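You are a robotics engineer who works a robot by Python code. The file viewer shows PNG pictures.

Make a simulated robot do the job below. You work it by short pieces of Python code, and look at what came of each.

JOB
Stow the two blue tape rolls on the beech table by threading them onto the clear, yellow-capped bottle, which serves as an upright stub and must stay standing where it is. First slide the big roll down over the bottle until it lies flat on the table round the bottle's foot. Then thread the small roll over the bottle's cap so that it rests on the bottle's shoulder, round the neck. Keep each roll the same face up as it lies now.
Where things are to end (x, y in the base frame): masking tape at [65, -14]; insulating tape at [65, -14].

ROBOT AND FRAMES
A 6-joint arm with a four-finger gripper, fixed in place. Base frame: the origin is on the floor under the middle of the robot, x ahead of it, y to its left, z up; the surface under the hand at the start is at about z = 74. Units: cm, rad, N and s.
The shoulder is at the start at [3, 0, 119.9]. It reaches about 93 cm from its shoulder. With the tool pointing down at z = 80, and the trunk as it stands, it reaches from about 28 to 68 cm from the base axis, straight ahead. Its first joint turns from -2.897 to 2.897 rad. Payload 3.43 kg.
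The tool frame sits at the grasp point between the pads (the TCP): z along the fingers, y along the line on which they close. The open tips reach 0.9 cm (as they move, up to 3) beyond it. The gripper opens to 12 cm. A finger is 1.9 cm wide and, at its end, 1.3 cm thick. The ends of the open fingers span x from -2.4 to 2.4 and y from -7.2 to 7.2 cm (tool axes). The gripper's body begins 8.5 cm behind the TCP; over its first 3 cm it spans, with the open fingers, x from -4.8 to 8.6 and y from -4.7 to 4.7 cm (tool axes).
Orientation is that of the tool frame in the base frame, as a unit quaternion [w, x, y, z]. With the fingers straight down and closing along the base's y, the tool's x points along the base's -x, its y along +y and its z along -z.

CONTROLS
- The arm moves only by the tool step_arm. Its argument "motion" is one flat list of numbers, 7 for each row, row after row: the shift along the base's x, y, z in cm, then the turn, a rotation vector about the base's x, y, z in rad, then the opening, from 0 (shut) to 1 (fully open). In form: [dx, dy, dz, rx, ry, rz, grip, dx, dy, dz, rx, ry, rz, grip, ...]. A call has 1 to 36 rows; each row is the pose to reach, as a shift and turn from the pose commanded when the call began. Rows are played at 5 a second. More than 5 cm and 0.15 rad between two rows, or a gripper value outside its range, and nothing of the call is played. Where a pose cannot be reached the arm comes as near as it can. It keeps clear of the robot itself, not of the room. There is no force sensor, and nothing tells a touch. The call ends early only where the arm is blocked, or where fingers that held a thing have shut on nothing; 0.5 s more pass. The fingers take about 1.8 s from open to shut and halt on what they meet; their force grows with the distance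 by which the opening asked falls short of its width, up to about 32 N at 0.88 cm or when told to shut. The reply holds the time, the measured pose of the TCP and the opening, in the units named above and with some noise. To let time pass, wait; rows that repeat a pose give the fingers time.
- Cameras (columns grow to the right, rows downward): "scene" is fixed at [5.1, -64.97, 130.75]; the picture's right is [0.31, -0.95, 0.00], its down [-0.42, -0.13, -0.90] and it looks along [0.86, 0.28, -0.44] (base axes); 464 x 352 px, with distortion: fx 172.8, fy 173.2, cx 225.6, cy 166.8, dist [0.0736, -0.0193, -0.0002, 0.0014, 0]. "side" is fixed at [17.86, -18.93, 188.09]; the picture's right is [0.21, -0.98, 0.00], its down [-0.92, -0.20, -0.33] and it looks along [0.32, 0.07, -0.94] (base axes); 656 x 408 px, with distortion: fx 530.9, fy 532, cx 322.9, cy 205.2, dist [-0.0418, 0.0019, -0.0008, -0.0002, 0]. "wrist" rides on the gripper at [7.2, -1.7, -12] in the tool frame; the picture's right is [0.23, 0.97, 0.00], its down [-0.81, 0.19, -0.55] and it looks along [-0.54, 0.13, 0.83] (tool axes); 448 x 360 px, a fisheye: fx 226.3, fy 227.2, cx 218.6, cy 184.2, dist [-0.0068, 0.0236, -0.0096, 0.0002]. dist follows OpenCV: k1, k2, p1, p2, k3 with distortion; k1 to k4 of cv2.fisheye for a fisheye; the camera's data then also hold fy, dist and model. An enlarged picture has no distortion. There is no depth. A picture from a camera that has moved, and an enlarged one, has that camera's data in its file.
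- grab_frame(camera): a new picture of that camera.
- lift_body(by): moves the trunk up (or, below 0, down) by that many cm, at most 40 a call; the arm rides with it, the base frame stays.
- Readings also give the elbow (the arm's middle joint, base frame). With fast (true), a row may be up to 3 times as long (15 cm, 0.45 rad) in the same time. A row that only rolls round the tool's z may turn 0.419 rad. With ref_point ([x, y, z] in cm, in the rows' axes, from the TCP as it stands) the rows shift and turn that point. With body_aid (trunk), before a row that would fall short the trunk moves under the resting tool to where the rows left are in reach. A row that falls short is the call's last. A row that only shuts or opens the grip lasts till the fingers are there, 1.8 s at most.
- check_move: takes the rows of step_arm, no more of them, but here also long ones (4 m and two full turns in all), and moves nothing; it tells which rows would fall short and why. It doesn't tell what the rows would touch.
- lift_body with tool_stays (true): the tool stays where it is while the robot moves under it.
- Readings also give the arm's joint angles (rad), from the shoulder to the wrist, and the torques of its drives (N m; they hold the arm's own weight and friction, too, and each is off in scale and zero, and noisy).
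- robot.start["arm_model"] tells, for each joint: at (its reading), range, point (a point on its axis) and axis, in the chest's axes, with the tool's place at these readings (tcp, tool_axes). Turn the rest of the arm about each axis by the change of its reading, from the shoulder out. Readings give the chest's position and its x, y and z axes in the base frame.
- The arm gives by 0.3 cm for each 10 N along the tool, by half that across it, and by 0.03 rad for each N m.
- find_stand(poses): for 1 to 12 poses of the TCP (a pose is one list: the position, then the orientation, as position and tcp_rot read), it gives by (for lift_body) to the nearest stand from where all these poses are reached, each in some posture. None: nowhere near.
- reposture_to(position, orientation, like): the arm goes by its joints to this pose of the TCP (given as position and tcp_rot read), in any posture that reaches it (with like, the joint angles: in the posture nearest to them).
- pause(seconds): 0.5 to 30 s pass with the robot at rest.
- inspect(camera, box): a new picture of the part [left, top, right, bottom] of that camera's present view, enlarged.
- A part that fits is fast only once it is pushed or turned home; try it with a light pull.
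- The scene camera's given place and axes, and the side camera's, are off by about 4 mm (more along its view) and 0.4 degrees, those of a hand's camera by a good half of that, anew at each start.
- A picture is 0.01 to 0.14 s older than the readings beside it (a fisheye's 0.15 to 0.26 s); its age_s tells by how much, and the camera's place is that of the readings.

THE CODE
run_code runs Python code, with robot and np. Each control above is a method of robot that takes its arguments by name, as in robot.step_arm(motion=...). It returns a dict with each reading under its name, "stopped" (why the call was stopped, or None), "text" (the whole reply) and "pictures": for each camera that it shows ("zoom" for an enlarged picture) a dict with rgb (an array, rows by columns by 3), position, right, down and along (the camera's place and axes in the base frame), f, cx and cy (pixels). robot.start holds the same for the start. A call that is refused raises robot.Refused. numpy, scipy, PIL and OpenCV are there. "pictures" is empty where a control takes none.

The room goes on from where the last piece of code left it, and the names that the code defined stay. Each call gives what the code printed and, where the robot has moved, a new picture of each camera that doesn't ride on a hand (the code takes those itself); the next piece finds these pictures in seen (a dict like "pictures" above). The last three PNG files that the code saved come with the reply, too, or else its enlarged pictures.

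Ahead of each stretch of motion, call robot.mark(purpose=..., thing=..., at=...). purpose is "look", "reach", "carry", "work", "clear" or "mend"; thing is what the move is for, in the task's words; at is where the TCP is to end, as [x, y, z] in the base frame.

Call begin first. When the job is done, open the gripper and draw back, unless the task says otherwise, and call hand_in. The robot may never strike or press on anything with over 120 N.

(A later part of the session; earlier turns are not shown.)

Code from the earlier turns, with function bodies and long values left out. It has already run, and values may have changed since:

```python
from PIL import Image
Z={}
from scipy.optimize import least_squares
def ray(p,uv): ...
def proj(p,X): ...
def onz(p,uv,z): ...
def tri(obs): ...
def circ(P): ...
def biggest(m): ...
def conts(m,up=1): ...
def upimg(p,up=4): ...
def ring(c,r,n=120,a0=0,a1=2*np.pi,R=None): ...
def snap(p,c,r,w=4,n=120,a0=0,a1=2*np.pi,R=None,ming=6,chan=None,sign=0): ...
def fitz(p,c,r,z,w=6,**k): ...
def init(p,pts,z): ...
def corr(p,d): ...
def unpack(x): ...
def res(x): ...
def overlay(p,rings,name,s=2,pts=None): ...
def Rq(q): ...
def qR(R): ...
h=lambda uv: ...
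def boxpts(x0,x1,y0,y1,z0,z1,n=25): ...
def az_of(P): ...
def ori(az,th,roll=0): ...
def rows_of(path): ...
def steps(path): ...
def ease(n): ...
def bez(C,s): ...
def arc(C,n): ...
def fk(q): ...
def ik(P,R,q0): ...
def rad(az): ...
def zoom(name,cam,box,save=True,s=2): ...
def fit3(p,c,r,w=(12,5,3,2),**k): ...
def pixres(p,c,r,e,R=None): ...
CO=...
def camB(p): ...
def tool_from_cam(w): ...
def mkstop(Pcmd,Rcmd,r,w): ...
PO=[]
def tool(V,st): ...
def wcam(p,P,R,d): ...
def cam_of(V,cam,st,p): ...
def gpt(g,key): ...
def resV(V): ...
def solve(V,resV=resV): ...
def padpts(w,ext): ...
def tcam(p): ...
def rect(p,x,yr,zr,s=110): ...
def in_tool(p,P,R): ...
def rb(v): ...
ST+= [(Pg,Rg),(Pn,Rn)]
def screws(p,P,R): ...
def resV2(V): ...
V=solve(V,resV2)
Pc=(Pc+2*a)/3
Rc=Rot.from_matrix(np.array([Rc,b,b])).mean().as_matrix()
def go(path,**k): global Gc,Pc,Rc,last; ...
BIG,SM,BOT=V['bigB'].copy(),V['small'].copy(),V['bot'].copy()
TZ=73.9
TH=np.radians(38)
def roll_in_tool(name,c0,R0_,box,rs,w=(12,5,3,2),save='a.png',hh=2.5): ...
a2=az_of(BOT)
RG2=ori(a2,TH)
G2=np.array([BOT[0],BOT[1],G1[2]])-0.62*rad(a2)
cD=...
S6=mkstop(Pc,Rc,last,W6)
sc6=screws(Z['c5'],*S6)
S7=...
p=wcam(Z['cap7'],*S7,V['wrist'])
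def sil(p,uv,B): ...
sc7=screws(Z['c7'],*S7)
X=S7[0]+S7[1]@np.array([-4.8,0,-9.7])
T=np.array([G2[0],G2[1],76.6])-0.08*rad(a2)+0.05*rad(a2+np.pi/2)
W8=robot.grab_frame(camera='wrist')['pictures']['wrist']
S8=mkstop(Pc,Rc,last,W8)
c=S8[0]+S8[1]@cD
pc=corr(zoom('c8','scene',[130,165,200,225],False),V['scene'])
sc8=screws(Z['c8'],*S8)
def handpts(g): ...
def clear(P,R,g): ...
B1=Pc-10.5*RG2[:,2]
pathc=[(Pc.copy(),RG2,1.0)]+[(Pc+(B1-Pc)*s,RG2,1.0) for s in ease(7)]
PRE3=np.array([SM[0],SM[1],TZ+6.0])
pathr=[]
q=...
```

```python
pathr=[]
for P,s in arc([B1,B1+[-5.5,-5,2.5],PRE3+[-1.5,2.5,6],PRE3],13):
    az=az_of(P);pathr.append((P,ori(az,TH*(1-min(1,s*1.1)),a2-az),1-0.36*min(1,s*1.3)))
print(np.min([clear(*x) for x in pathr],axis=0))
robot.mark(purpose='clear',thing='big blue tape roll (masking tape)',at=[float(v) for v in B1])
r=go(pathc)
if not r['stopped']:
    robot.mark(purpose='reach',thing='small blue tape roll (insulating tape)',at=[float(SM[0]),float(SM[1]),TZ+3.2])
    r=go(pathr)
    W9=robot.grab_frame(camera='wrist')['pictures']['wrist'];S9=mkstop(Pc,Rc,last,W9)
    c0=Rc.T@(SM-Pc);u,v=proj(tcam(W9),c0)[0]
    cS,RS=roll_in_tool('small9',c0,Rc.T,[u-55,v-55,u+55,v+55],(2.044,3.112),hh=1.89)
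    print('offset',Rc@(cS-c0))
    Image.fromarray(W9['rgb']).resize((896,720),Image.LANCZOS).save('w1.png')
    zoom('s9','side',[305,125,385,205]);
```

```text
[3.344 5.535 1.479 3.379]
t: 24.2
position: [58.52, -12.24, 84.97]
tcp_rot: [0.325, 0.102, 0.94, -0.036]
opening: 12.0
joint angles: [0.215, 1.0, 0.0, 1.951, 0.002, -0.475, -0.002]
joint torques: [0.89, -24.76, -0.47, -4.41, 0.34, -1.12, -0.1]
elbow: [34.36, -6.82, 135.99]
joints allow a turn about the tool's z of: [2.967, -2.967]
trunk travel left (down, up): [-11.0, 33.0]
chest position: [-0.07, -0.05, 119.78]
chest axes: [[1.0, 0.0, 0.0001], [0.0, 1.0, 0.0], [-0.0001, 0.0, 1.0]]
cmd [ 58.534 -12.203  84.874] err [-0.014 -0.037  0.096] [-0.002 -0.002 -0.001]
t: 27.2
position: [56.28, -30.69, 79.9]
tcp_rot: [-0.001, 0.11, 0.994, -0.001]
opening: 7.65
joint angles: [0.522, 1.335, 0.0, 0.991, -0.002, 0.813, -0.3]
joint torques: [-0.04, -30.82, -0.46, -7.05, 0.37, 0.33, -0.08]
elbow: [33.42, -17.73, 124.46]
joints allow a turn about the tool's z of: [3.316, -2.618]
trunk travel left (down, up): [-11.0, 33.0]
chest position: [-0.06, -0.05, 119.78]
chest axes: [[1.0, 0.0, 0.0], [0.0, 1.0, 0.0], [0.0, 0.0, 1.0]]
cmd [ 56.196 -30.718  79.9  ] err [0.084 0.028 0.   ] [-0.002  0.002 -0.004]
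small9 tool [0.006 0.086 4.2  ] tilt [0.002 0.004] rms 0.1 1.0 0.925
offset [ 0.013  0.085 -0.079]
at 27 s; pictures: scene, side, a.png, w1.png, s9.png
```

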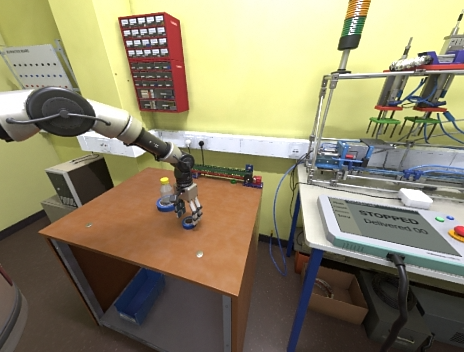

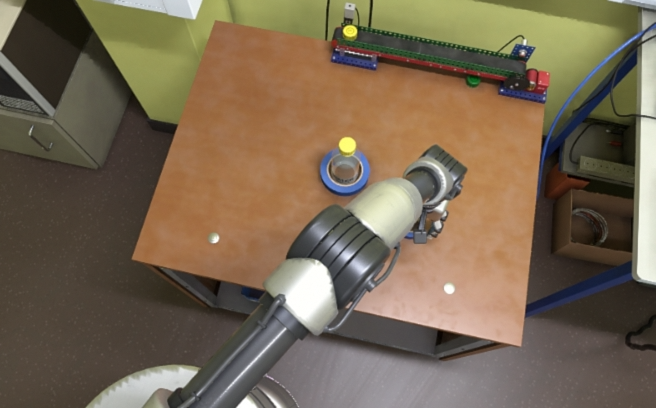

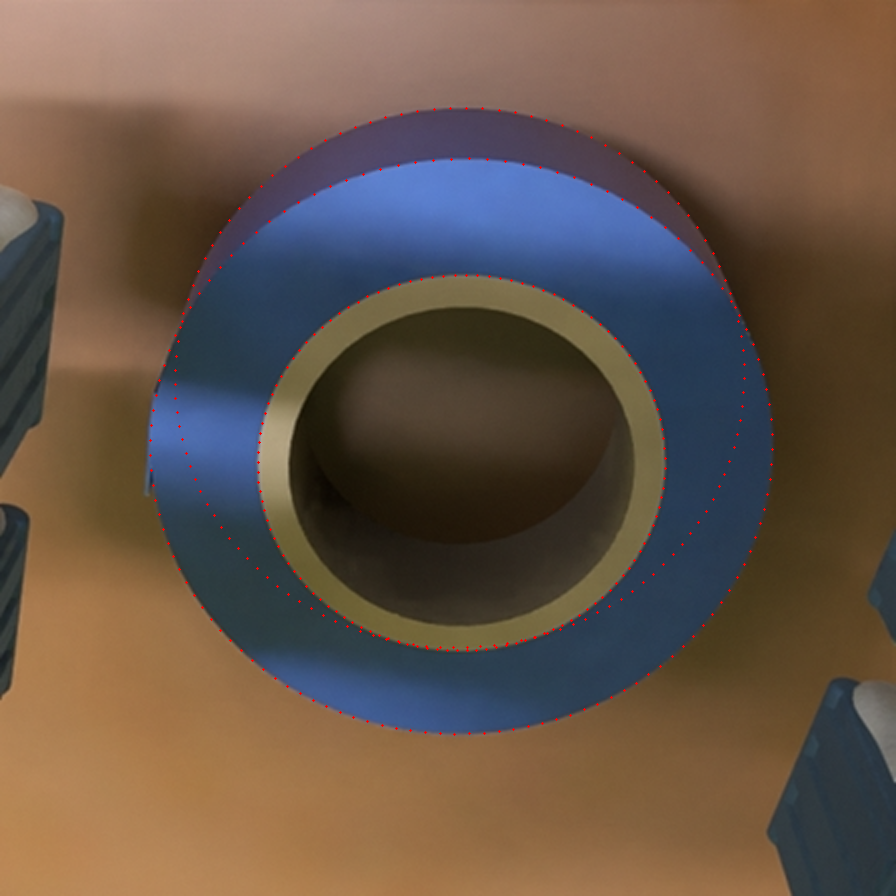

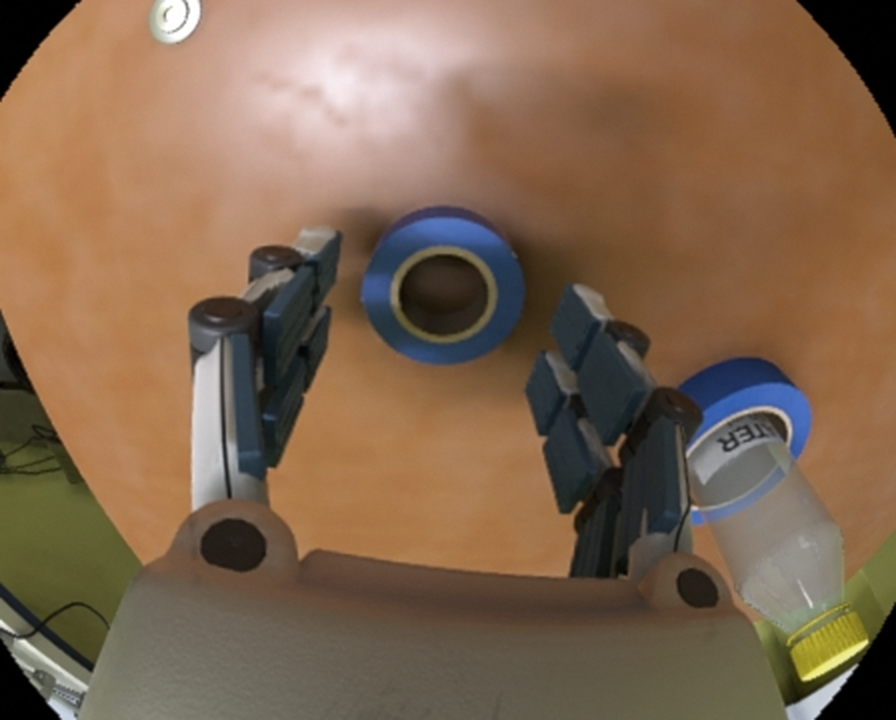

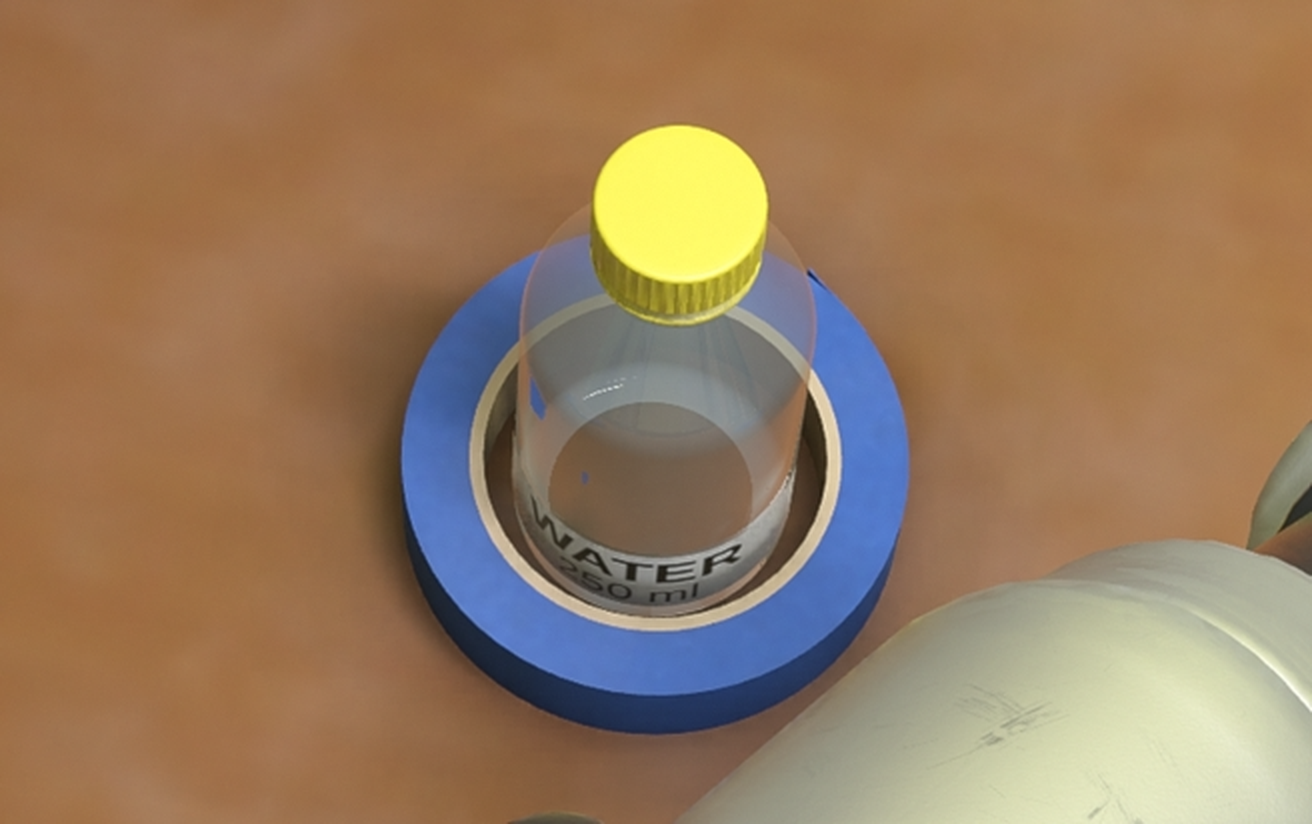

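```python
p=tcam(Z['small9'])
for r0,ch in((1.73,[.6,.6,.3]),(2.044,[-1,-.5,.3]),(3.112,None)):
    e=snap(p,cS,r0,3,R=RS,chan=ch,ming=3)
    f=least_squares(lambda q:pixres(p,cS,q[0],e,RS),[r0],loss='soft_l1',f_scale=.3);print(f.x,f.fun.std(),len(e))
    CO.append(('small',{1.73:'in',2.044:'core',3.112:'out'}[r0],'wrist',7,Z['small9'],e[np.abs(f.fun)<.5]))
ST+=[S6,S7,S8,S9]
for i in (4,5,6,7): V['s%d'%i]=np.zeros(6)
for st,k,sc in((4,'c5',sc6),(5,'c7',sc7),(6,'c8',sc8)):
    for i,uv in enumerate(sc): PO.append((('screw',-1,i),'scene',st,Z[k],uv,.4))
zoom('c9','scene',[150,170,220,230],False)
for i,uv in enumerate(screws(Z['c9'],*S9)): PO.append((('screw',-1,i),'scene',7,Z['c9'],uv,.4))
zoom('cap9','wrist',[385,292,440,347])
V=solve(V,resV2)
```

```text
[1.737] 0.1015838683800722 120
[2.045] 0.08696862877534449 120
[3.112] 0.48304526561997113 120
screw [ 1.738 -0.56 ] 13
screw [ 1.745 -0.497] 15
screw [ 1.255 -0.286] 17
screw [ 1.539 -0.646] 15
side [ 0.38   0.019  0.272 -0.001 -0.002 -0.006] +- [0.122 0.116 0.117 0.001 0.001 0.001]
scene [-0.456  0.3    0.229  0.007 -0.002  0.01 ] +- [0.103 0.076 0.11  0.001 0.001 0.001]
wrist [-0.176 -0.008  0.466  0.003 -0.001  0.   ] +- [0.021 0.031 0.046 0.001 0.001 0.001]
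big [46.492  0.273 76.388] +- [0.038 0.027 0.043]
small [ 56.228 -30.666  75.763] +- [0.043 0.034 0.044]
bot [ 65.533 -13.749  88.97 ] +- [0.039 0.034 0.045]
g [  2.342   0.45    5.989   6.1     0.776  -1.861   1.749   4.393 -14.141  -9.94    2.425   3.107  -8.953] +- [0.011 0.01  0.017 0.019 0.049 0.05  0.005 0.034 0.053 0.052 0.033 0.027 0.053]
s0 [ 0.031  0.036 -0.003 -0.001 -0.002 -0.   ] +- [0.042 0.038 0.036 0.001 0.001 0.001]
s1 [ 0.006 -0.059  0.064  0.001 -0.001 -0.001] +- [0.03  0.026 0.028 0.001 0.001 0.001]
('big', 'core') [4.114] +- [0.005]
('big', 'in') [3.801] +- [0.005]
('big', 'out') [5.61] +- [0.006]
('small', 'core') [2.042] +- [0.003]
('small', 'in') [1.732] +- [0.002]
('small', 'out') [3.108] +- [0.004]
('bot', 'top') [1.73] +- [0.007]
s2 [-0.011  0.014  0.009 -0.     0.    -0.   ] +- [0.037 0.043 0.04  0.003 0.002 0.003]
s3 [-0.022  0.064 -0.092 -0.     0.002  0.004] +- [0.032 0.028 0.031 0.001 0.001 0.002]
bigB [47.271  0.029 76.391] +- [0.039 0.028 0.043]
('bigB', 'core') [4.114] +- [0.005]
s4 [ 0.004 -0.022 -0.026  0.001 -0.001  0.001] +- [0.042 0.041 0.036 0.003 0.002 0.003]
s5 [ 0.003 -0.012 -0.009  0.    -0.001  0.   ] +- [0.042 0.04  0.037 0.003 0.002 0.003]
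s6 [-0.003  0.01   0.005 -0.     0.001 -0.   ] +- [0.041 0.04  0.039 0.003 0.002 0.003]
s7 [-0.007 -0.032  0.058  0.001  0.     0.001] +- [0.04  0.033 0.031 0.001 0.002 0.003]
cost 64.40156147742509 3723
at 27 s; pictures: cap9.png
```

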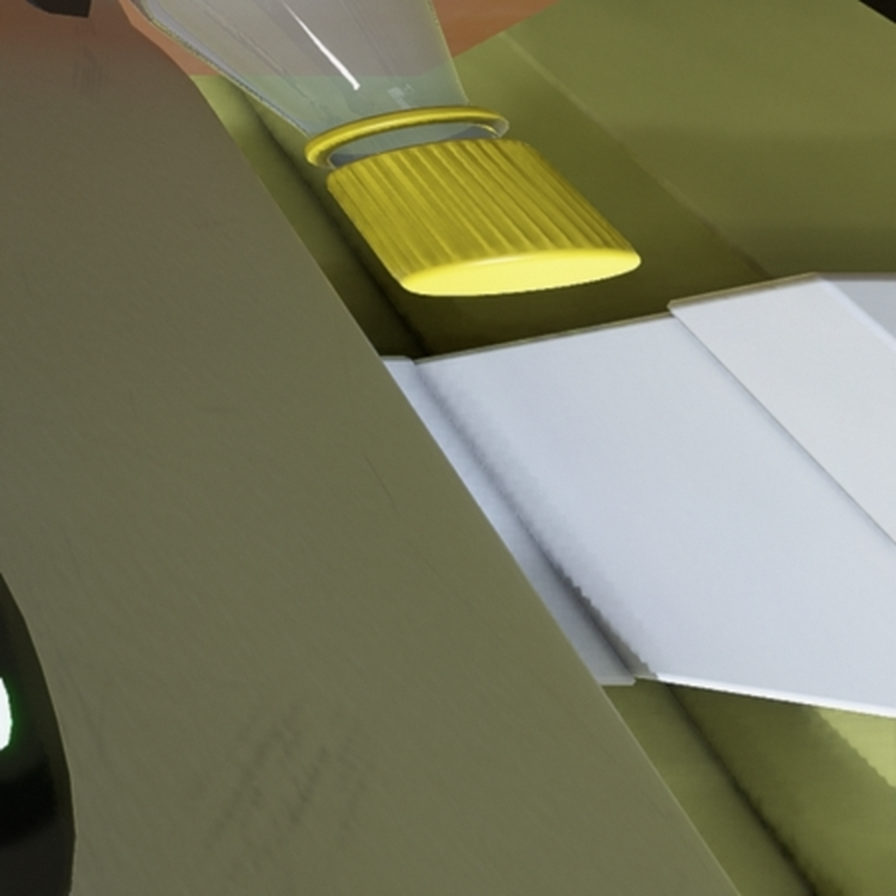

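```python
BOT=V['bot'].copy();SM=V['small'].copy();TZ=73.88
p=wcam(Z['cap9'],*tool(V,7),V['wrist'])
for a,b in [((396,279),(637,253)),((329,187),(531,145)),((308,157),(506,119))]:
    (l,z1),(r_,z2)=sil(p,a,BOT),sil(p,b,BOT);print('r',(r_-l)/2,'centre',(r_+l)/2,z1,z2)
zoom('capS','scene',[150,160,190,195],False)
RV=ori(a2,0)
G3=Pc+Rc@(cS-[0,0,1.25])
r=go([(Pc+(G3-Pc)*s,RV,0.64) for s in ease(5)]+[(G3,RV,0.40)])
W10=robot.grab_frame(camera='wrist')['pictures']['wrist']
c0=np.array([0,0,1.25]);u,v=proj(tcam(W10),c0)[0];BOX=[u-62,v-62,u+62,v+62]
cG,RGr=roll_in_tool('small10',c0,Rc.T,BOX,(2.043,3.11),hh=1.89)
```

```text
r 1.744898312866132 centre 0.037077660418390446 88.90729248580692 88.97205500916166
r 1.7434783226838046 centre 0.05177316535207577 87.53329729269205 87.48554012132016
r 1.7385243384761946 centre 0.06722107322695847 87.02948842557099 87.07626383632822
t: 29.9
position: [56.2, -30.64, 77.05]
tcp_rot: [-0.001, 0.11, 0.994, -0.001]
opening: 5.99
joint angles: [0.522, 1.407, 0.0, 0.939, -0.002, 0.794, -0.3]
joint torques: [0.3, -31.76, -0.48, -6.58, 0.4, 0.18, -0.11]
elbow: [33.82, -17.41, 122.35]
joints allow a turn about the tool's z of: [3.316, -2.618]
trunk travel left (down, up): [-11.0, 33.0]
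chest position: [-0.06, -0.05, 119.78]
chest axes: [[1.0, 0.0, 0.0], [0.0, 1.0, 0.0], [0.0, 0.0, 1.0]]
cmd [ 56.208 -30.633  76.95 ] err [-0.008 -0.007  0.1  ] [-0.002  0.002 -0.004]
small10 tool [0.001 0.002 1.147] tilt [0.004 0.003] rms 0.11 1.0 0.908256880733945
at 30 s; pictures: scene, side, a.png
```

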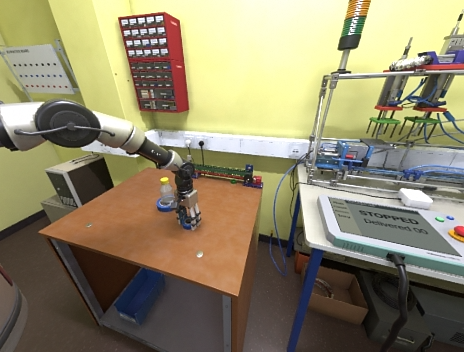

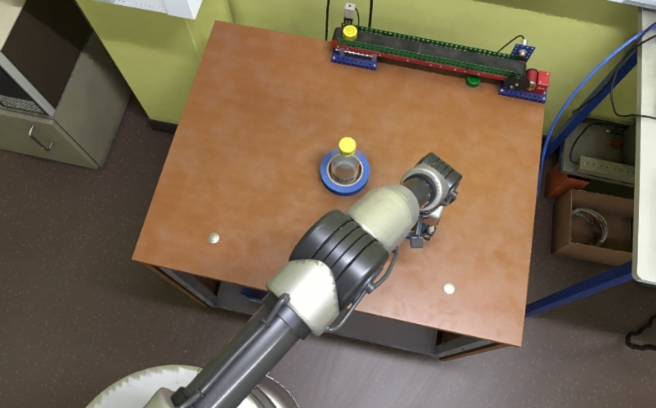

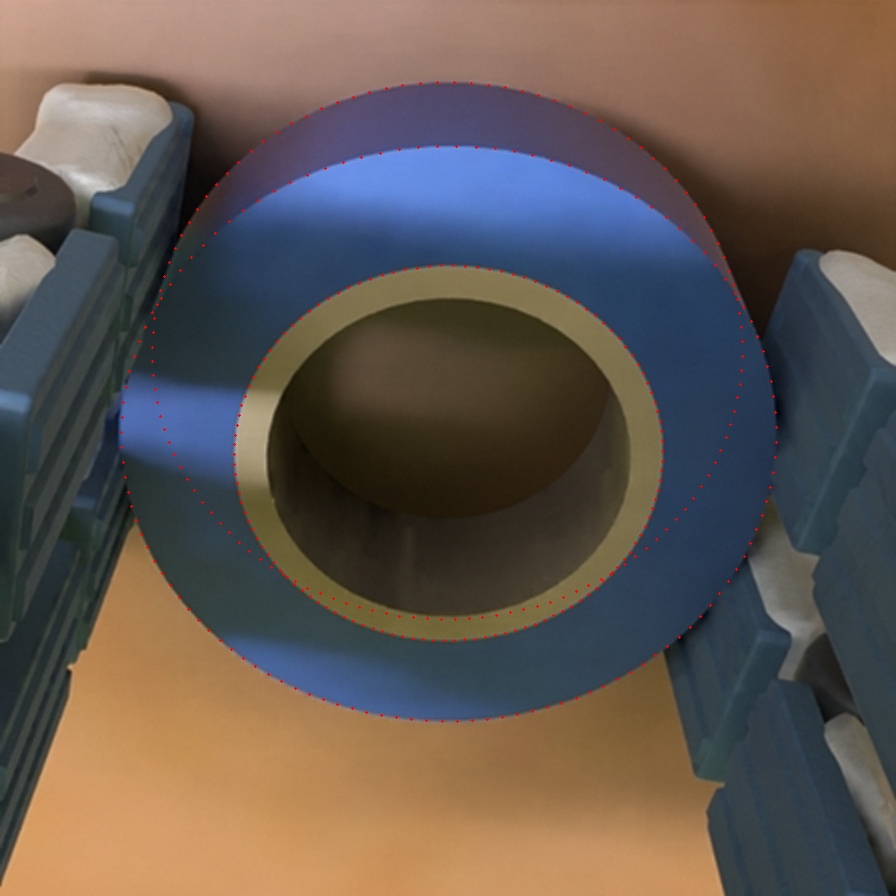

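```python
H3=np.array([BOT[0],BOT[1]+0.02,BOT[2]+1.0+3.04])
C=[Pc,Pc+[0,0,14],Pc*0.7+H3*0.3+[0,0,16],H3+[-.5,-1,3.5],H3]
path=[(P,RV,0.40) for P,s in arc(C,19)]
for P,R,g in path[5:]: print(P,'gap',round(np.linalg.norm(P[:2]-BOT[:2])-3.11,1),'above cap',round(P[2]-3.04-BOT[2],1),clear(P,R,.5)[0].round(1))
robot.mark(purpose='carry',thing='small blue tape roll (insulating tape)',at=[float(BOT[0]),float(BOT[1]),float(BOT[2]+3.04-2.7)])
r=go(path)
W11=robot.grab_frame(camera='wrist')['pictures']['wrist']
if not r['stopped']:
    S11=mkstop(Pc,Rc,last,W11)
    cG,RGr=roll_in_tool('small11',cG,RGr,BOX,(2.043,3.11),hh=1.89)
    u,v=proj(tcam(W11),cG+[0,0,1])[0];HB=[u-37,v-37,u+37,v+37]
    zoom('hole11','wrist',HB);zoom('c11','scene',[135,152,195,198]);
```

```text
[ 56.607 -29.912  84.538] gap 15.4 above cap -7.5 9.9
[ 56.936 -29.316  86.734] gap 14.7 above cap -5.3 9.6
[ 57.432 -28.421  88.948] gap 13.6 above cap -3.1 9.3
[ 58.123 -27.173  91.029] gap 12.2 above cap -1.0 8.1
[ 59.008 -25.574  92.808] gap 10.4 above cap 0.8 7.0
[ 60.043 -23.705  94.147] gap 8.3 above cap 2.1 5.4
[ 61.15  -21.705  94.996] gap 6.0 above cap 3.0 4.1
[ 62.246 -19.724  95.383] gap 3.7 above cap 3.4 3.5
[ 63.262 -17.887  95.378] gap 1.6 above cap 3.4 3.5
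[ 64.138 -16.296  95.059] gap -0.2 above cap 3.0 3.2
[ 64.826 -15.042  94.511] gap -1.6 above cap 2.5 2.6
[ 65.28  -14.207  93.841] gap -2.6 above cap 1.8 2.1
[ 65.488 -13.817  93.25 ] gap -3.0 above cap 1.2 1.8
[ 65.533 -13.729  93.01 ] gap -3.1 above cap 1.0 1.7
t: 34.2
position: [65.62, -13.76, 93.14]
tcp_rot: [-0.001, 0.11, 0.994, -0.001]
opening: 5.99
joint angles: [0.216, 1.154, 0.0, 0.934, -0.002, 1.054, 0.005]
joint torques: [0.34, -31.87, -0.31, -7.78, 0.42, 0.14, -0.12]
elbow: [36.01, -7.43, 130.93]
joints allow a turn about the tool's z of: [2.967, -2.967]
trunk travel left (down, up): [-11.0, 33.0]
chest position: [-0.05, -0.05, 119.78]
chest axes: [[1.0, 0.0, -0.0001], [0.0, 1.0, 0.0], [0.0001, 0.0, 1.0]]
cmd [ 65.533 -13.729  93.01 ] err [ 0.087 -0.031  0.13 ] [-0.002  0.002 -0.004]
small11 tool [0.    0.002 1.15 ] tilt [0. 0.] rms 0.12 1.0 0.9026548672566371
at 34 s; pictures: scene, side, a.png, hole11.png, c11.png
```

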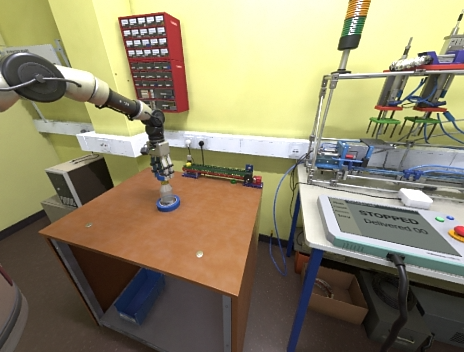

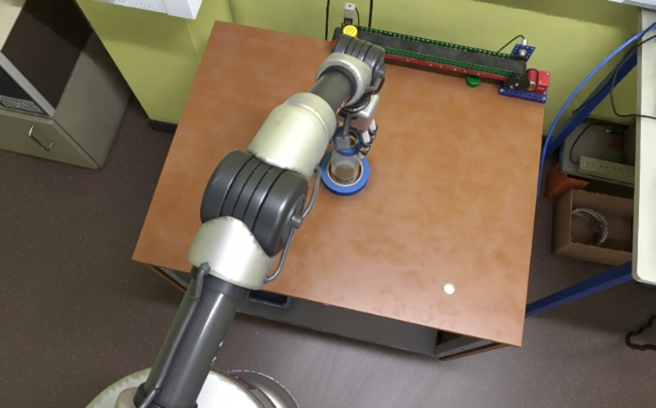

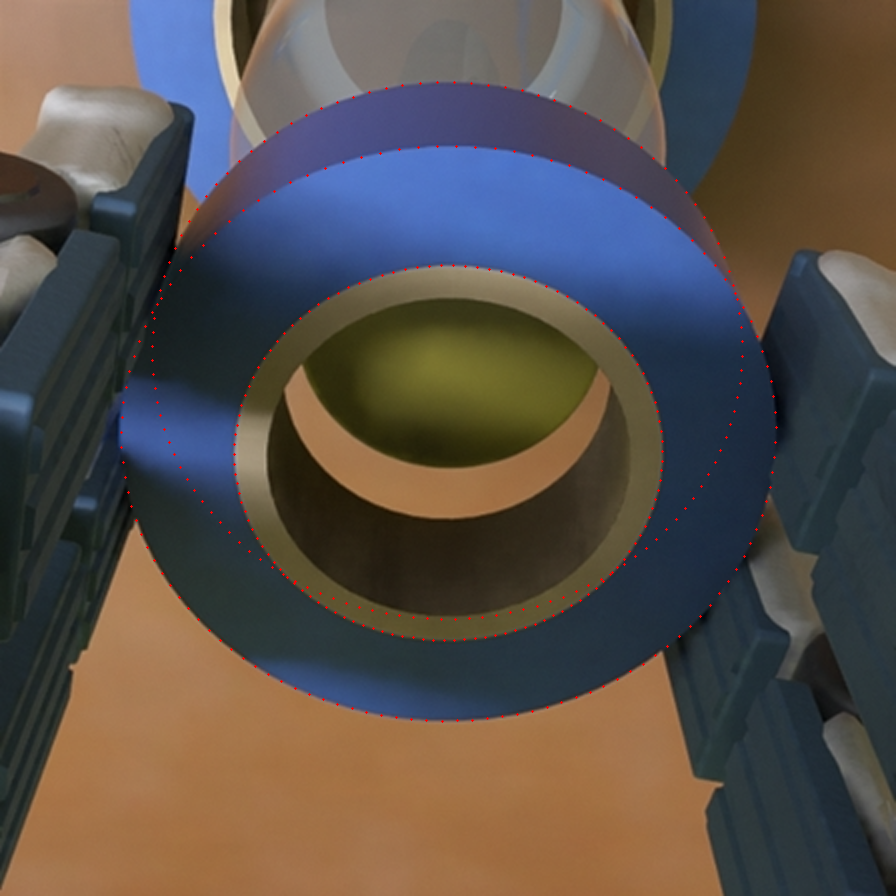

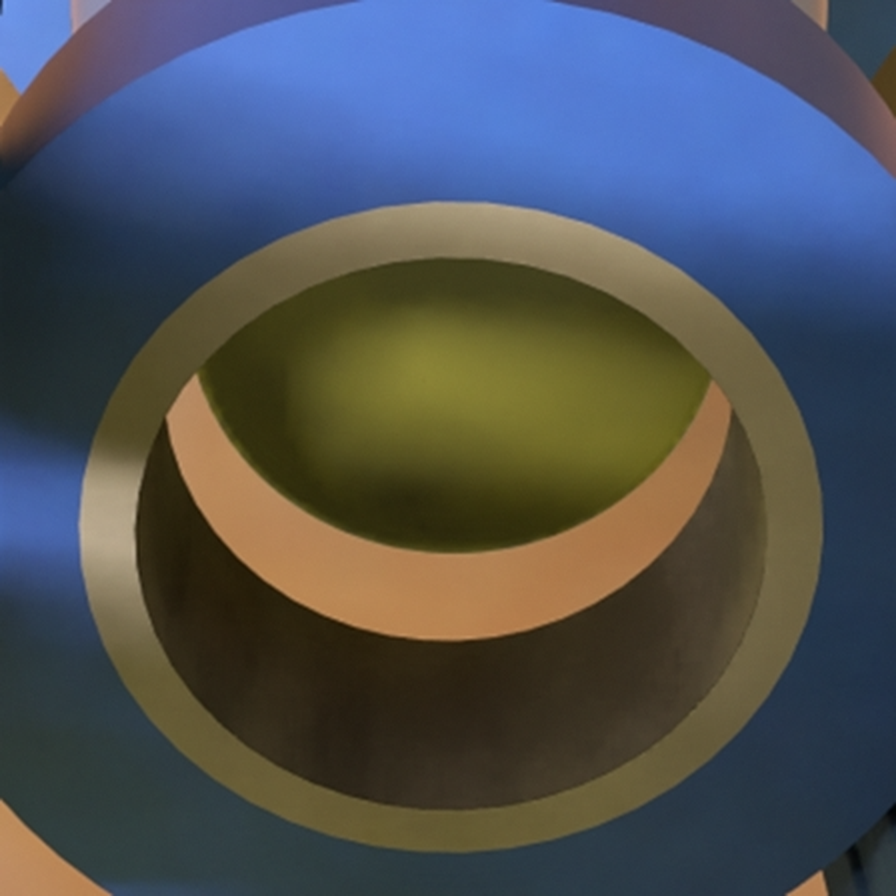

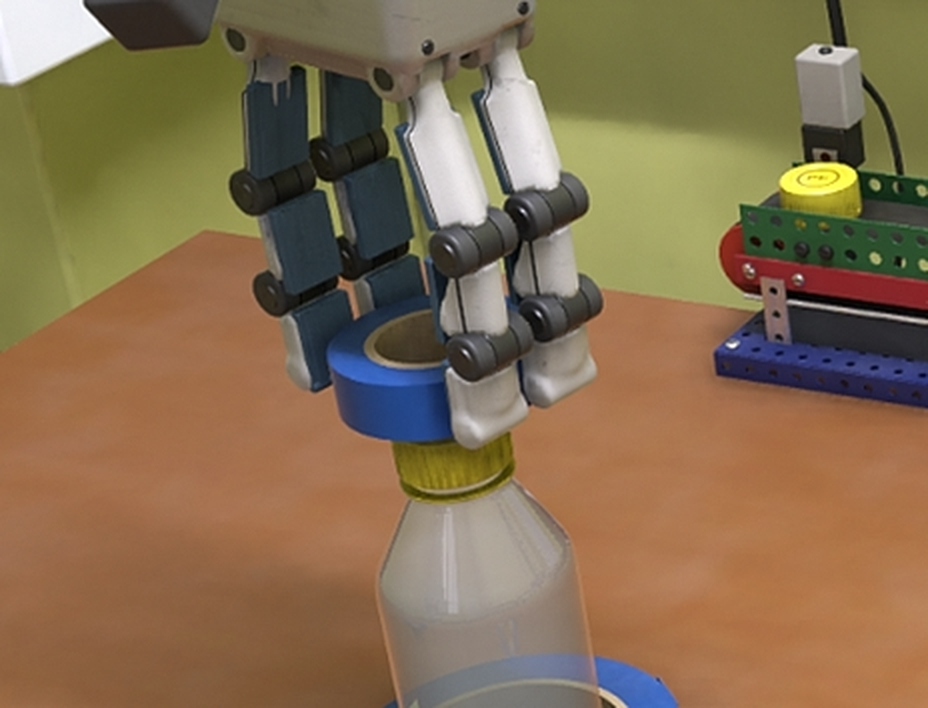

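```python
def rob(p,c,r,e,R=None,t=.5):
    q=least_squares(lambda q:np.r_[pixres(p,q,r,e,R),(q-c)*.5],c,loss='soft_l1',f_scale=.2).x
    return e[np.abs(pixres(p,q,r,e,R))<t],q
def measure(tag,show=True):
    global cG,RGr
    cG,RGr=roll_in_tool('sm'+tag,cG,RGr,BOX,(2.043,3.11),hh=1.89,save=None,w=(5,3,2))
    Rt_=RW; c=Pc+Rt_@cG
    pw=tcam(zoom('hole'+tag,'wrist',HB,False));pc=corr(zoom('c'+tag,'scene',[135,152,195,198],False),V['scene']);ps=corr(zoom('s'+tag,'side',[305,110,385,180],False),V['side'])
    ct=lambda q:cG+Rt_.T@(BOT-q)
    q=ct(c)
    for w in(10,4,2):
        ew=snap(pw,q,1.735,w,60,-1.05,1.1,R=Rt_.T,chan=[1,.3,.3]);ew,q=rob(pw,q,1.735,ew,Rt_.T)
    qc=c.copy()
    for w in(3,2):
        ec=snap(pc,qc,2.043,w,50,1.0,3.6,chan=[-1,-.5,.6]);ec,qc=rob(pc,qc,2.043,ec)
    qs=c.copy()
    for w in(5,2):
        es=snap(ps,qs,3.11,w,40,2.6,3.9,chan=[0,-.5,-1]);es,qs=rob(ps,qs,3.11,es)
    parts={'w':lambda q:pixres(pw,ct(q),1.735,ew,Rt_.T)/3,'c':lambda q:pixres(pc,q,2.043,ec),'s':lambda q:pixres(ps,q,3.11,es)/2}
    out={}
    for use in('w','wc','ws','cs','wcs'):
        f=least_squares(lambda q:np.concatenate([parts[k](q) for k in use]),c);out[use]=f.x
        print(use,'roll bottom - cap top',f.x-[0,0,1.89]-BOT,'rms',f.fun.std().round(2),len(f.fun))
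    q=out['wcs'];print('true - cmd',q-c)
    if show:
        overlay(pw,[ring(ct(q),1.735,R=Rt_.T),ring(cG,1.735,R=RGr),ring(cG-1.89*RGr[:,2],1.735,R=RGr)],'a.png')
        L=[ring(q,2.043,60),ring(q,3.11,60),ring(q-[0,0,1.89],3.11,60),ring(BOT-[0,0,1.95],1.75,30)]
        overlay(pc,L,'b.png',s=3);overlay(ps,L,'c.png')
    return q-[0,0,1.89]-BOT
RW=RGr.T.copy()
for k,cam in(('s9','side'),('capS','scene'),('c8','scene'),('bot','side'),('bot2','scene')):
    print(k,fitz(corr(Z[k],V[cam]),BOT,1.73,BOT[2],w=3,chan=[-.6,-.8,0])[1:])
d=measure('11')
```

```text
s9 (array([ 65.529, -13.746,   1.728]), np.float64(0.00540239468291286))
capS (array([ 65.617, -13.696,   1.759]), np.float64(0.019676066079522863))
c8 (array([ 65.601, -13.667,   1.756]), np.float64(0.02845768006728))
bot (array([ 65.528, -13.759,   1.729]), np.float64(0.0054938226069946305))
bot2 (array([ 65.577, -13.719,   1.765]), np.float64(0.024912094481610896))
sm11 tool [0.    0.002 1.15 ] tilt [-0. -0.] rms 0.12 1.0 0.9026548672566371
w roll bottom - cap top [-0.007 -0.056  1.167] rms 0.02 60
wc roll bottom - cap top [ 0.048 -0.04   1.058] rms 0.37 110
ws roll bottom - cap top [-0.182 -0.062  1.461] rms 0.13 92
cs roll bottom - cap top [-0.003 -0.028  1.057] rms 0.06 82
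wcs roll bottom - cap top [ 0.033 -0.046  1.068] rms 0.41 142
true - cmd [ 0.028 -0.063  0.068]
at 34 s; pictures: a.png, b.png, c.png
```

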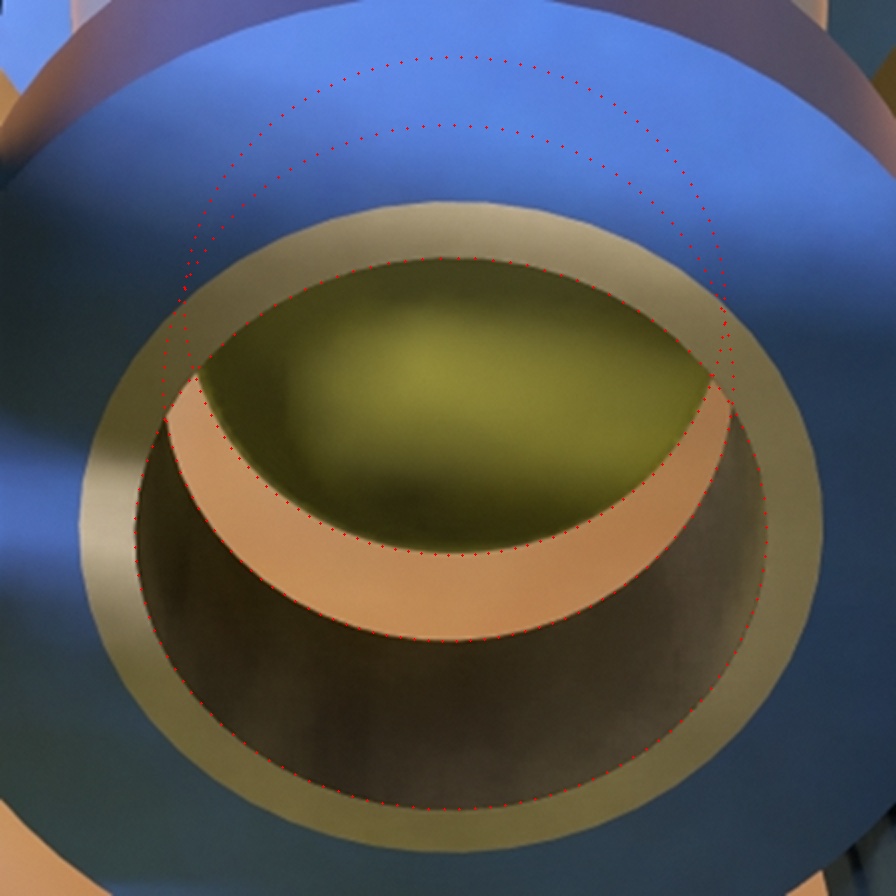

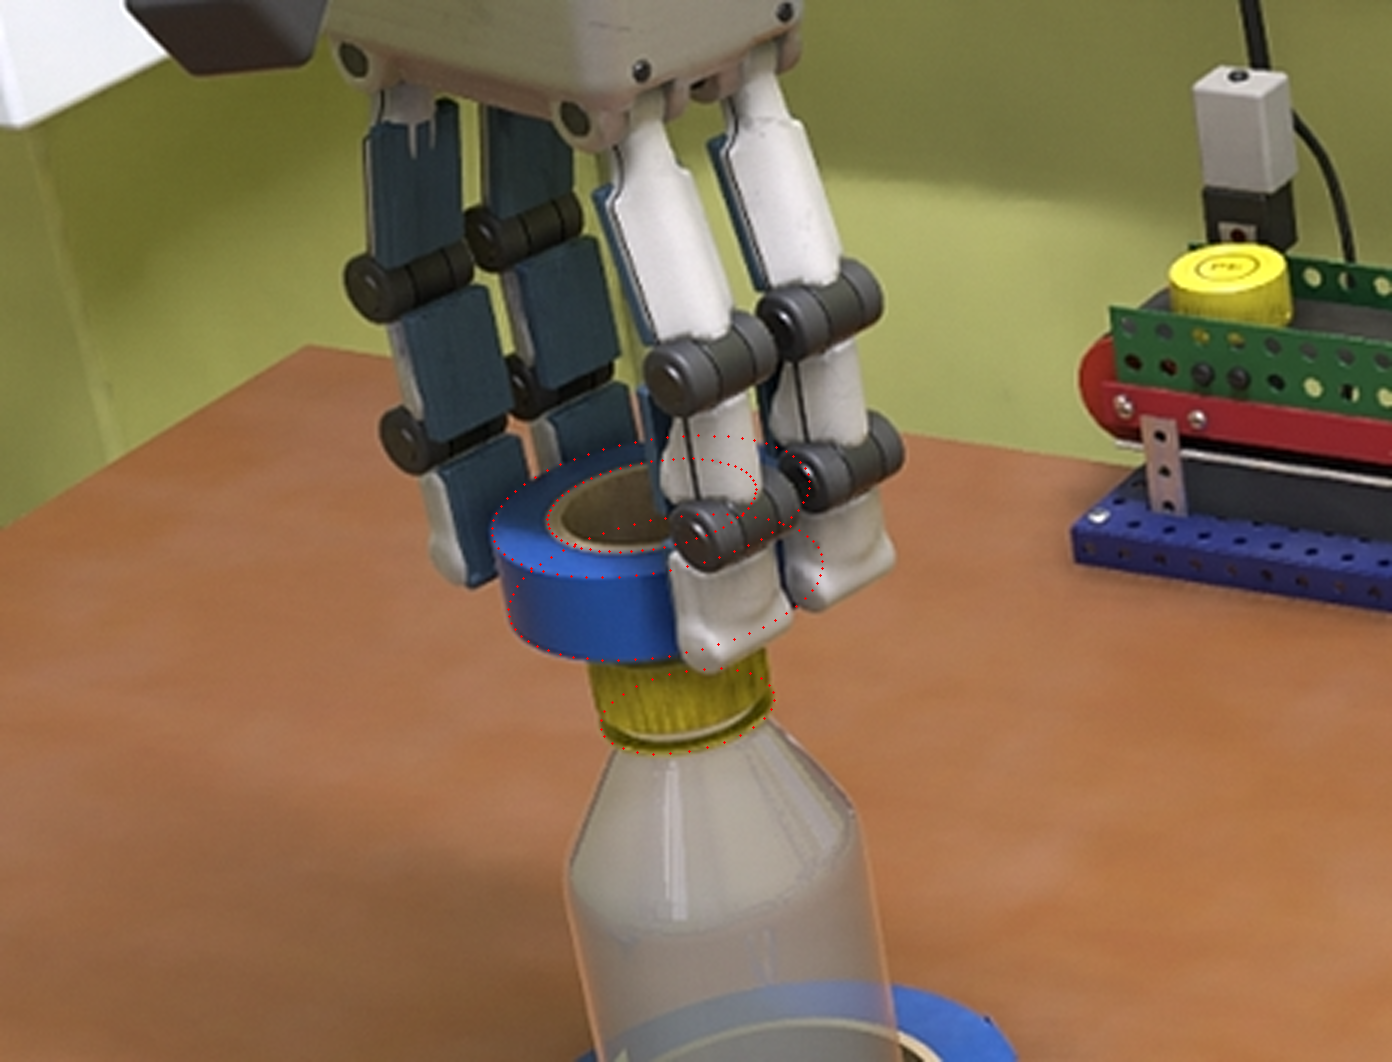

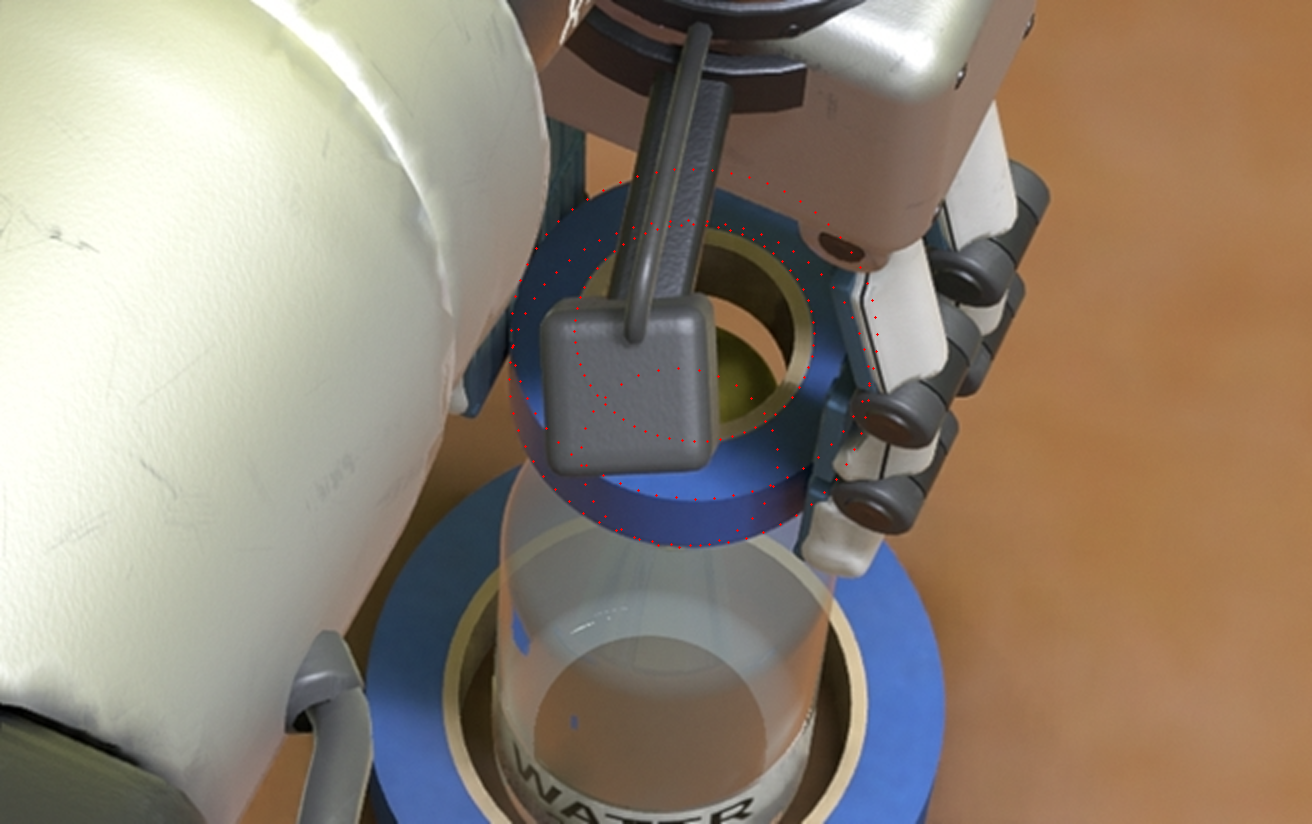

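```python
T=Pc+[0,0.052,-0.8]
r=go([(Pc+(T-Pc)*s,RV,0.40) for s in ease(3)])
def measure(tag,show=True,wrist=True):
    global cG,RGr
    cG,RGr=roll_in_tool('sm'+tag,cG,RGr,BOX,(2.043,3.11),hh=1.89,save=None,w=(8,3,2))
    Rt_=RW; c=Pc+Rt_@cG+OFF
    pw=tcam(zoom('hole'+tag,'wrist',HB,False));pc=corr(zoom('c'+tag,'scene',[135,152,195,198],False),V['scene']);ps=corr(zoom('s'+tag,'side',[305,110,385,180],False),V['side'])
    ct=lambda q:cG+Rt_.T@(BOT-q)
    q=ct(c)
    for w in(5,3,2):
        ew=snap(pw,q,1.715,w,60,-.95,1.0,R=Rt_.T,chan=[1,.3,.3]);ew,q=rob(pw,q,1.715,ew,Rt_.T)
    qc=c.copy()
    for w in(3,2):
        ec=snap(pc,qc,2.043,w,50,1.0,3.6,chan=[-1,-.5,.6]);ec,qc=rob(pc,qc,2.043,ec)
    qs=c.copy()
    for w in(5,2):
        es=snap(ps,qs,2.043,w,40,-2.6,-.2,chan=[-1,-.5,.6]);es,qs=rob(ps,qs,2.043,es)
    parts={'w':lambda q:pixres(pw,ct(q),1.715,ew,Rt_.T)/3,'c':lambda q:pixres(pc,q,2.043,ec),'s':lambda q:pixres(ps,q,2.043,es)/2}
    out={}
    for use in('w','wc','cs','wcs'):
        f=least_squares(lambda q:np.concatenate([parts[k](q) for k in use]),c);out[use]=f.x
        print(use,'roll bottom - cap top',f.x-[0,0,1.89]-BOT,'rms',f.fun.std().round(2),len(f.fun))
    q=out['wcs'];print('true - cmd',q-c+OFF)
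    if show:
        overlay(pw,[ring(ct(q),1.715,R=Rt_.T),ring(cG,1.735,R=RGr),ring(cG-1.89*RGr[:,2],1.735,R=RGr)],'a.png')
        L=[ring(q,2.043,60),ring(q,3.11,60),ring(q-[0,0,1.89],3.11,60),ring(BOT-[0,0,1.95],1.75,30)]
        overlay(pc,L,'b.png',s=2);overlay(ps,L,'c.png')
    return q-[0,0,1.89]-BOT
OFF=np.array([0.01,-0.06,0.07])
d=measure('12')
```

```text
t: 35.1
position: [65.56, -13.66, 92.25]
tcp_rot: [-0.001, 0.11, 0.994, -0.001]
opening: 5.99
joint angles: [0.213, 1.169, 0.0, 0.929, -0.002, 1.044, 0.009]
joint torques: [0.23, -31.55, -0.46, -7.67, 0.39, 0.16, -0.11]
elbow: [36.31, -7.28, 130.34]
joints allow a turn about the tool's z of: [2.967, -2.967]
trunk travel left (down, up): [-11.0, 33.0]
chest position: [-0.05, -0.04, 119.77]
chest axes: [[1.0, 0.0, -0.0001], [0.0, 1.0, -0.0001], [0.0001, 0.0001, 1.0]]
cmd [ 65.533 -13.677  92.21 ] err [0.027 0.017 0.04 ] [-0.002  0.002 -0.004]
sm12 tool [-0.     0.002  1.151] tilt [ 0. -0.] rms 0.12 1.0 0.9026548672566371
w roll bottom - cap top [0.047 0.01  0.335] rms 0.02 60
wc roll bottom - cap top [0.047 0.029 0.318] rms 0.44 110
cs roll bottom - cap top [0.058 0.11  0.265] rms 0.05 90
wcs roll bottom - cap top [0.057 0.056 0.302] rms 0.54 150
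true - cmd [ 0.052 -0.013  0.103]
at 35 s; pictures: scene, side, a.png, b.png, c.png
```

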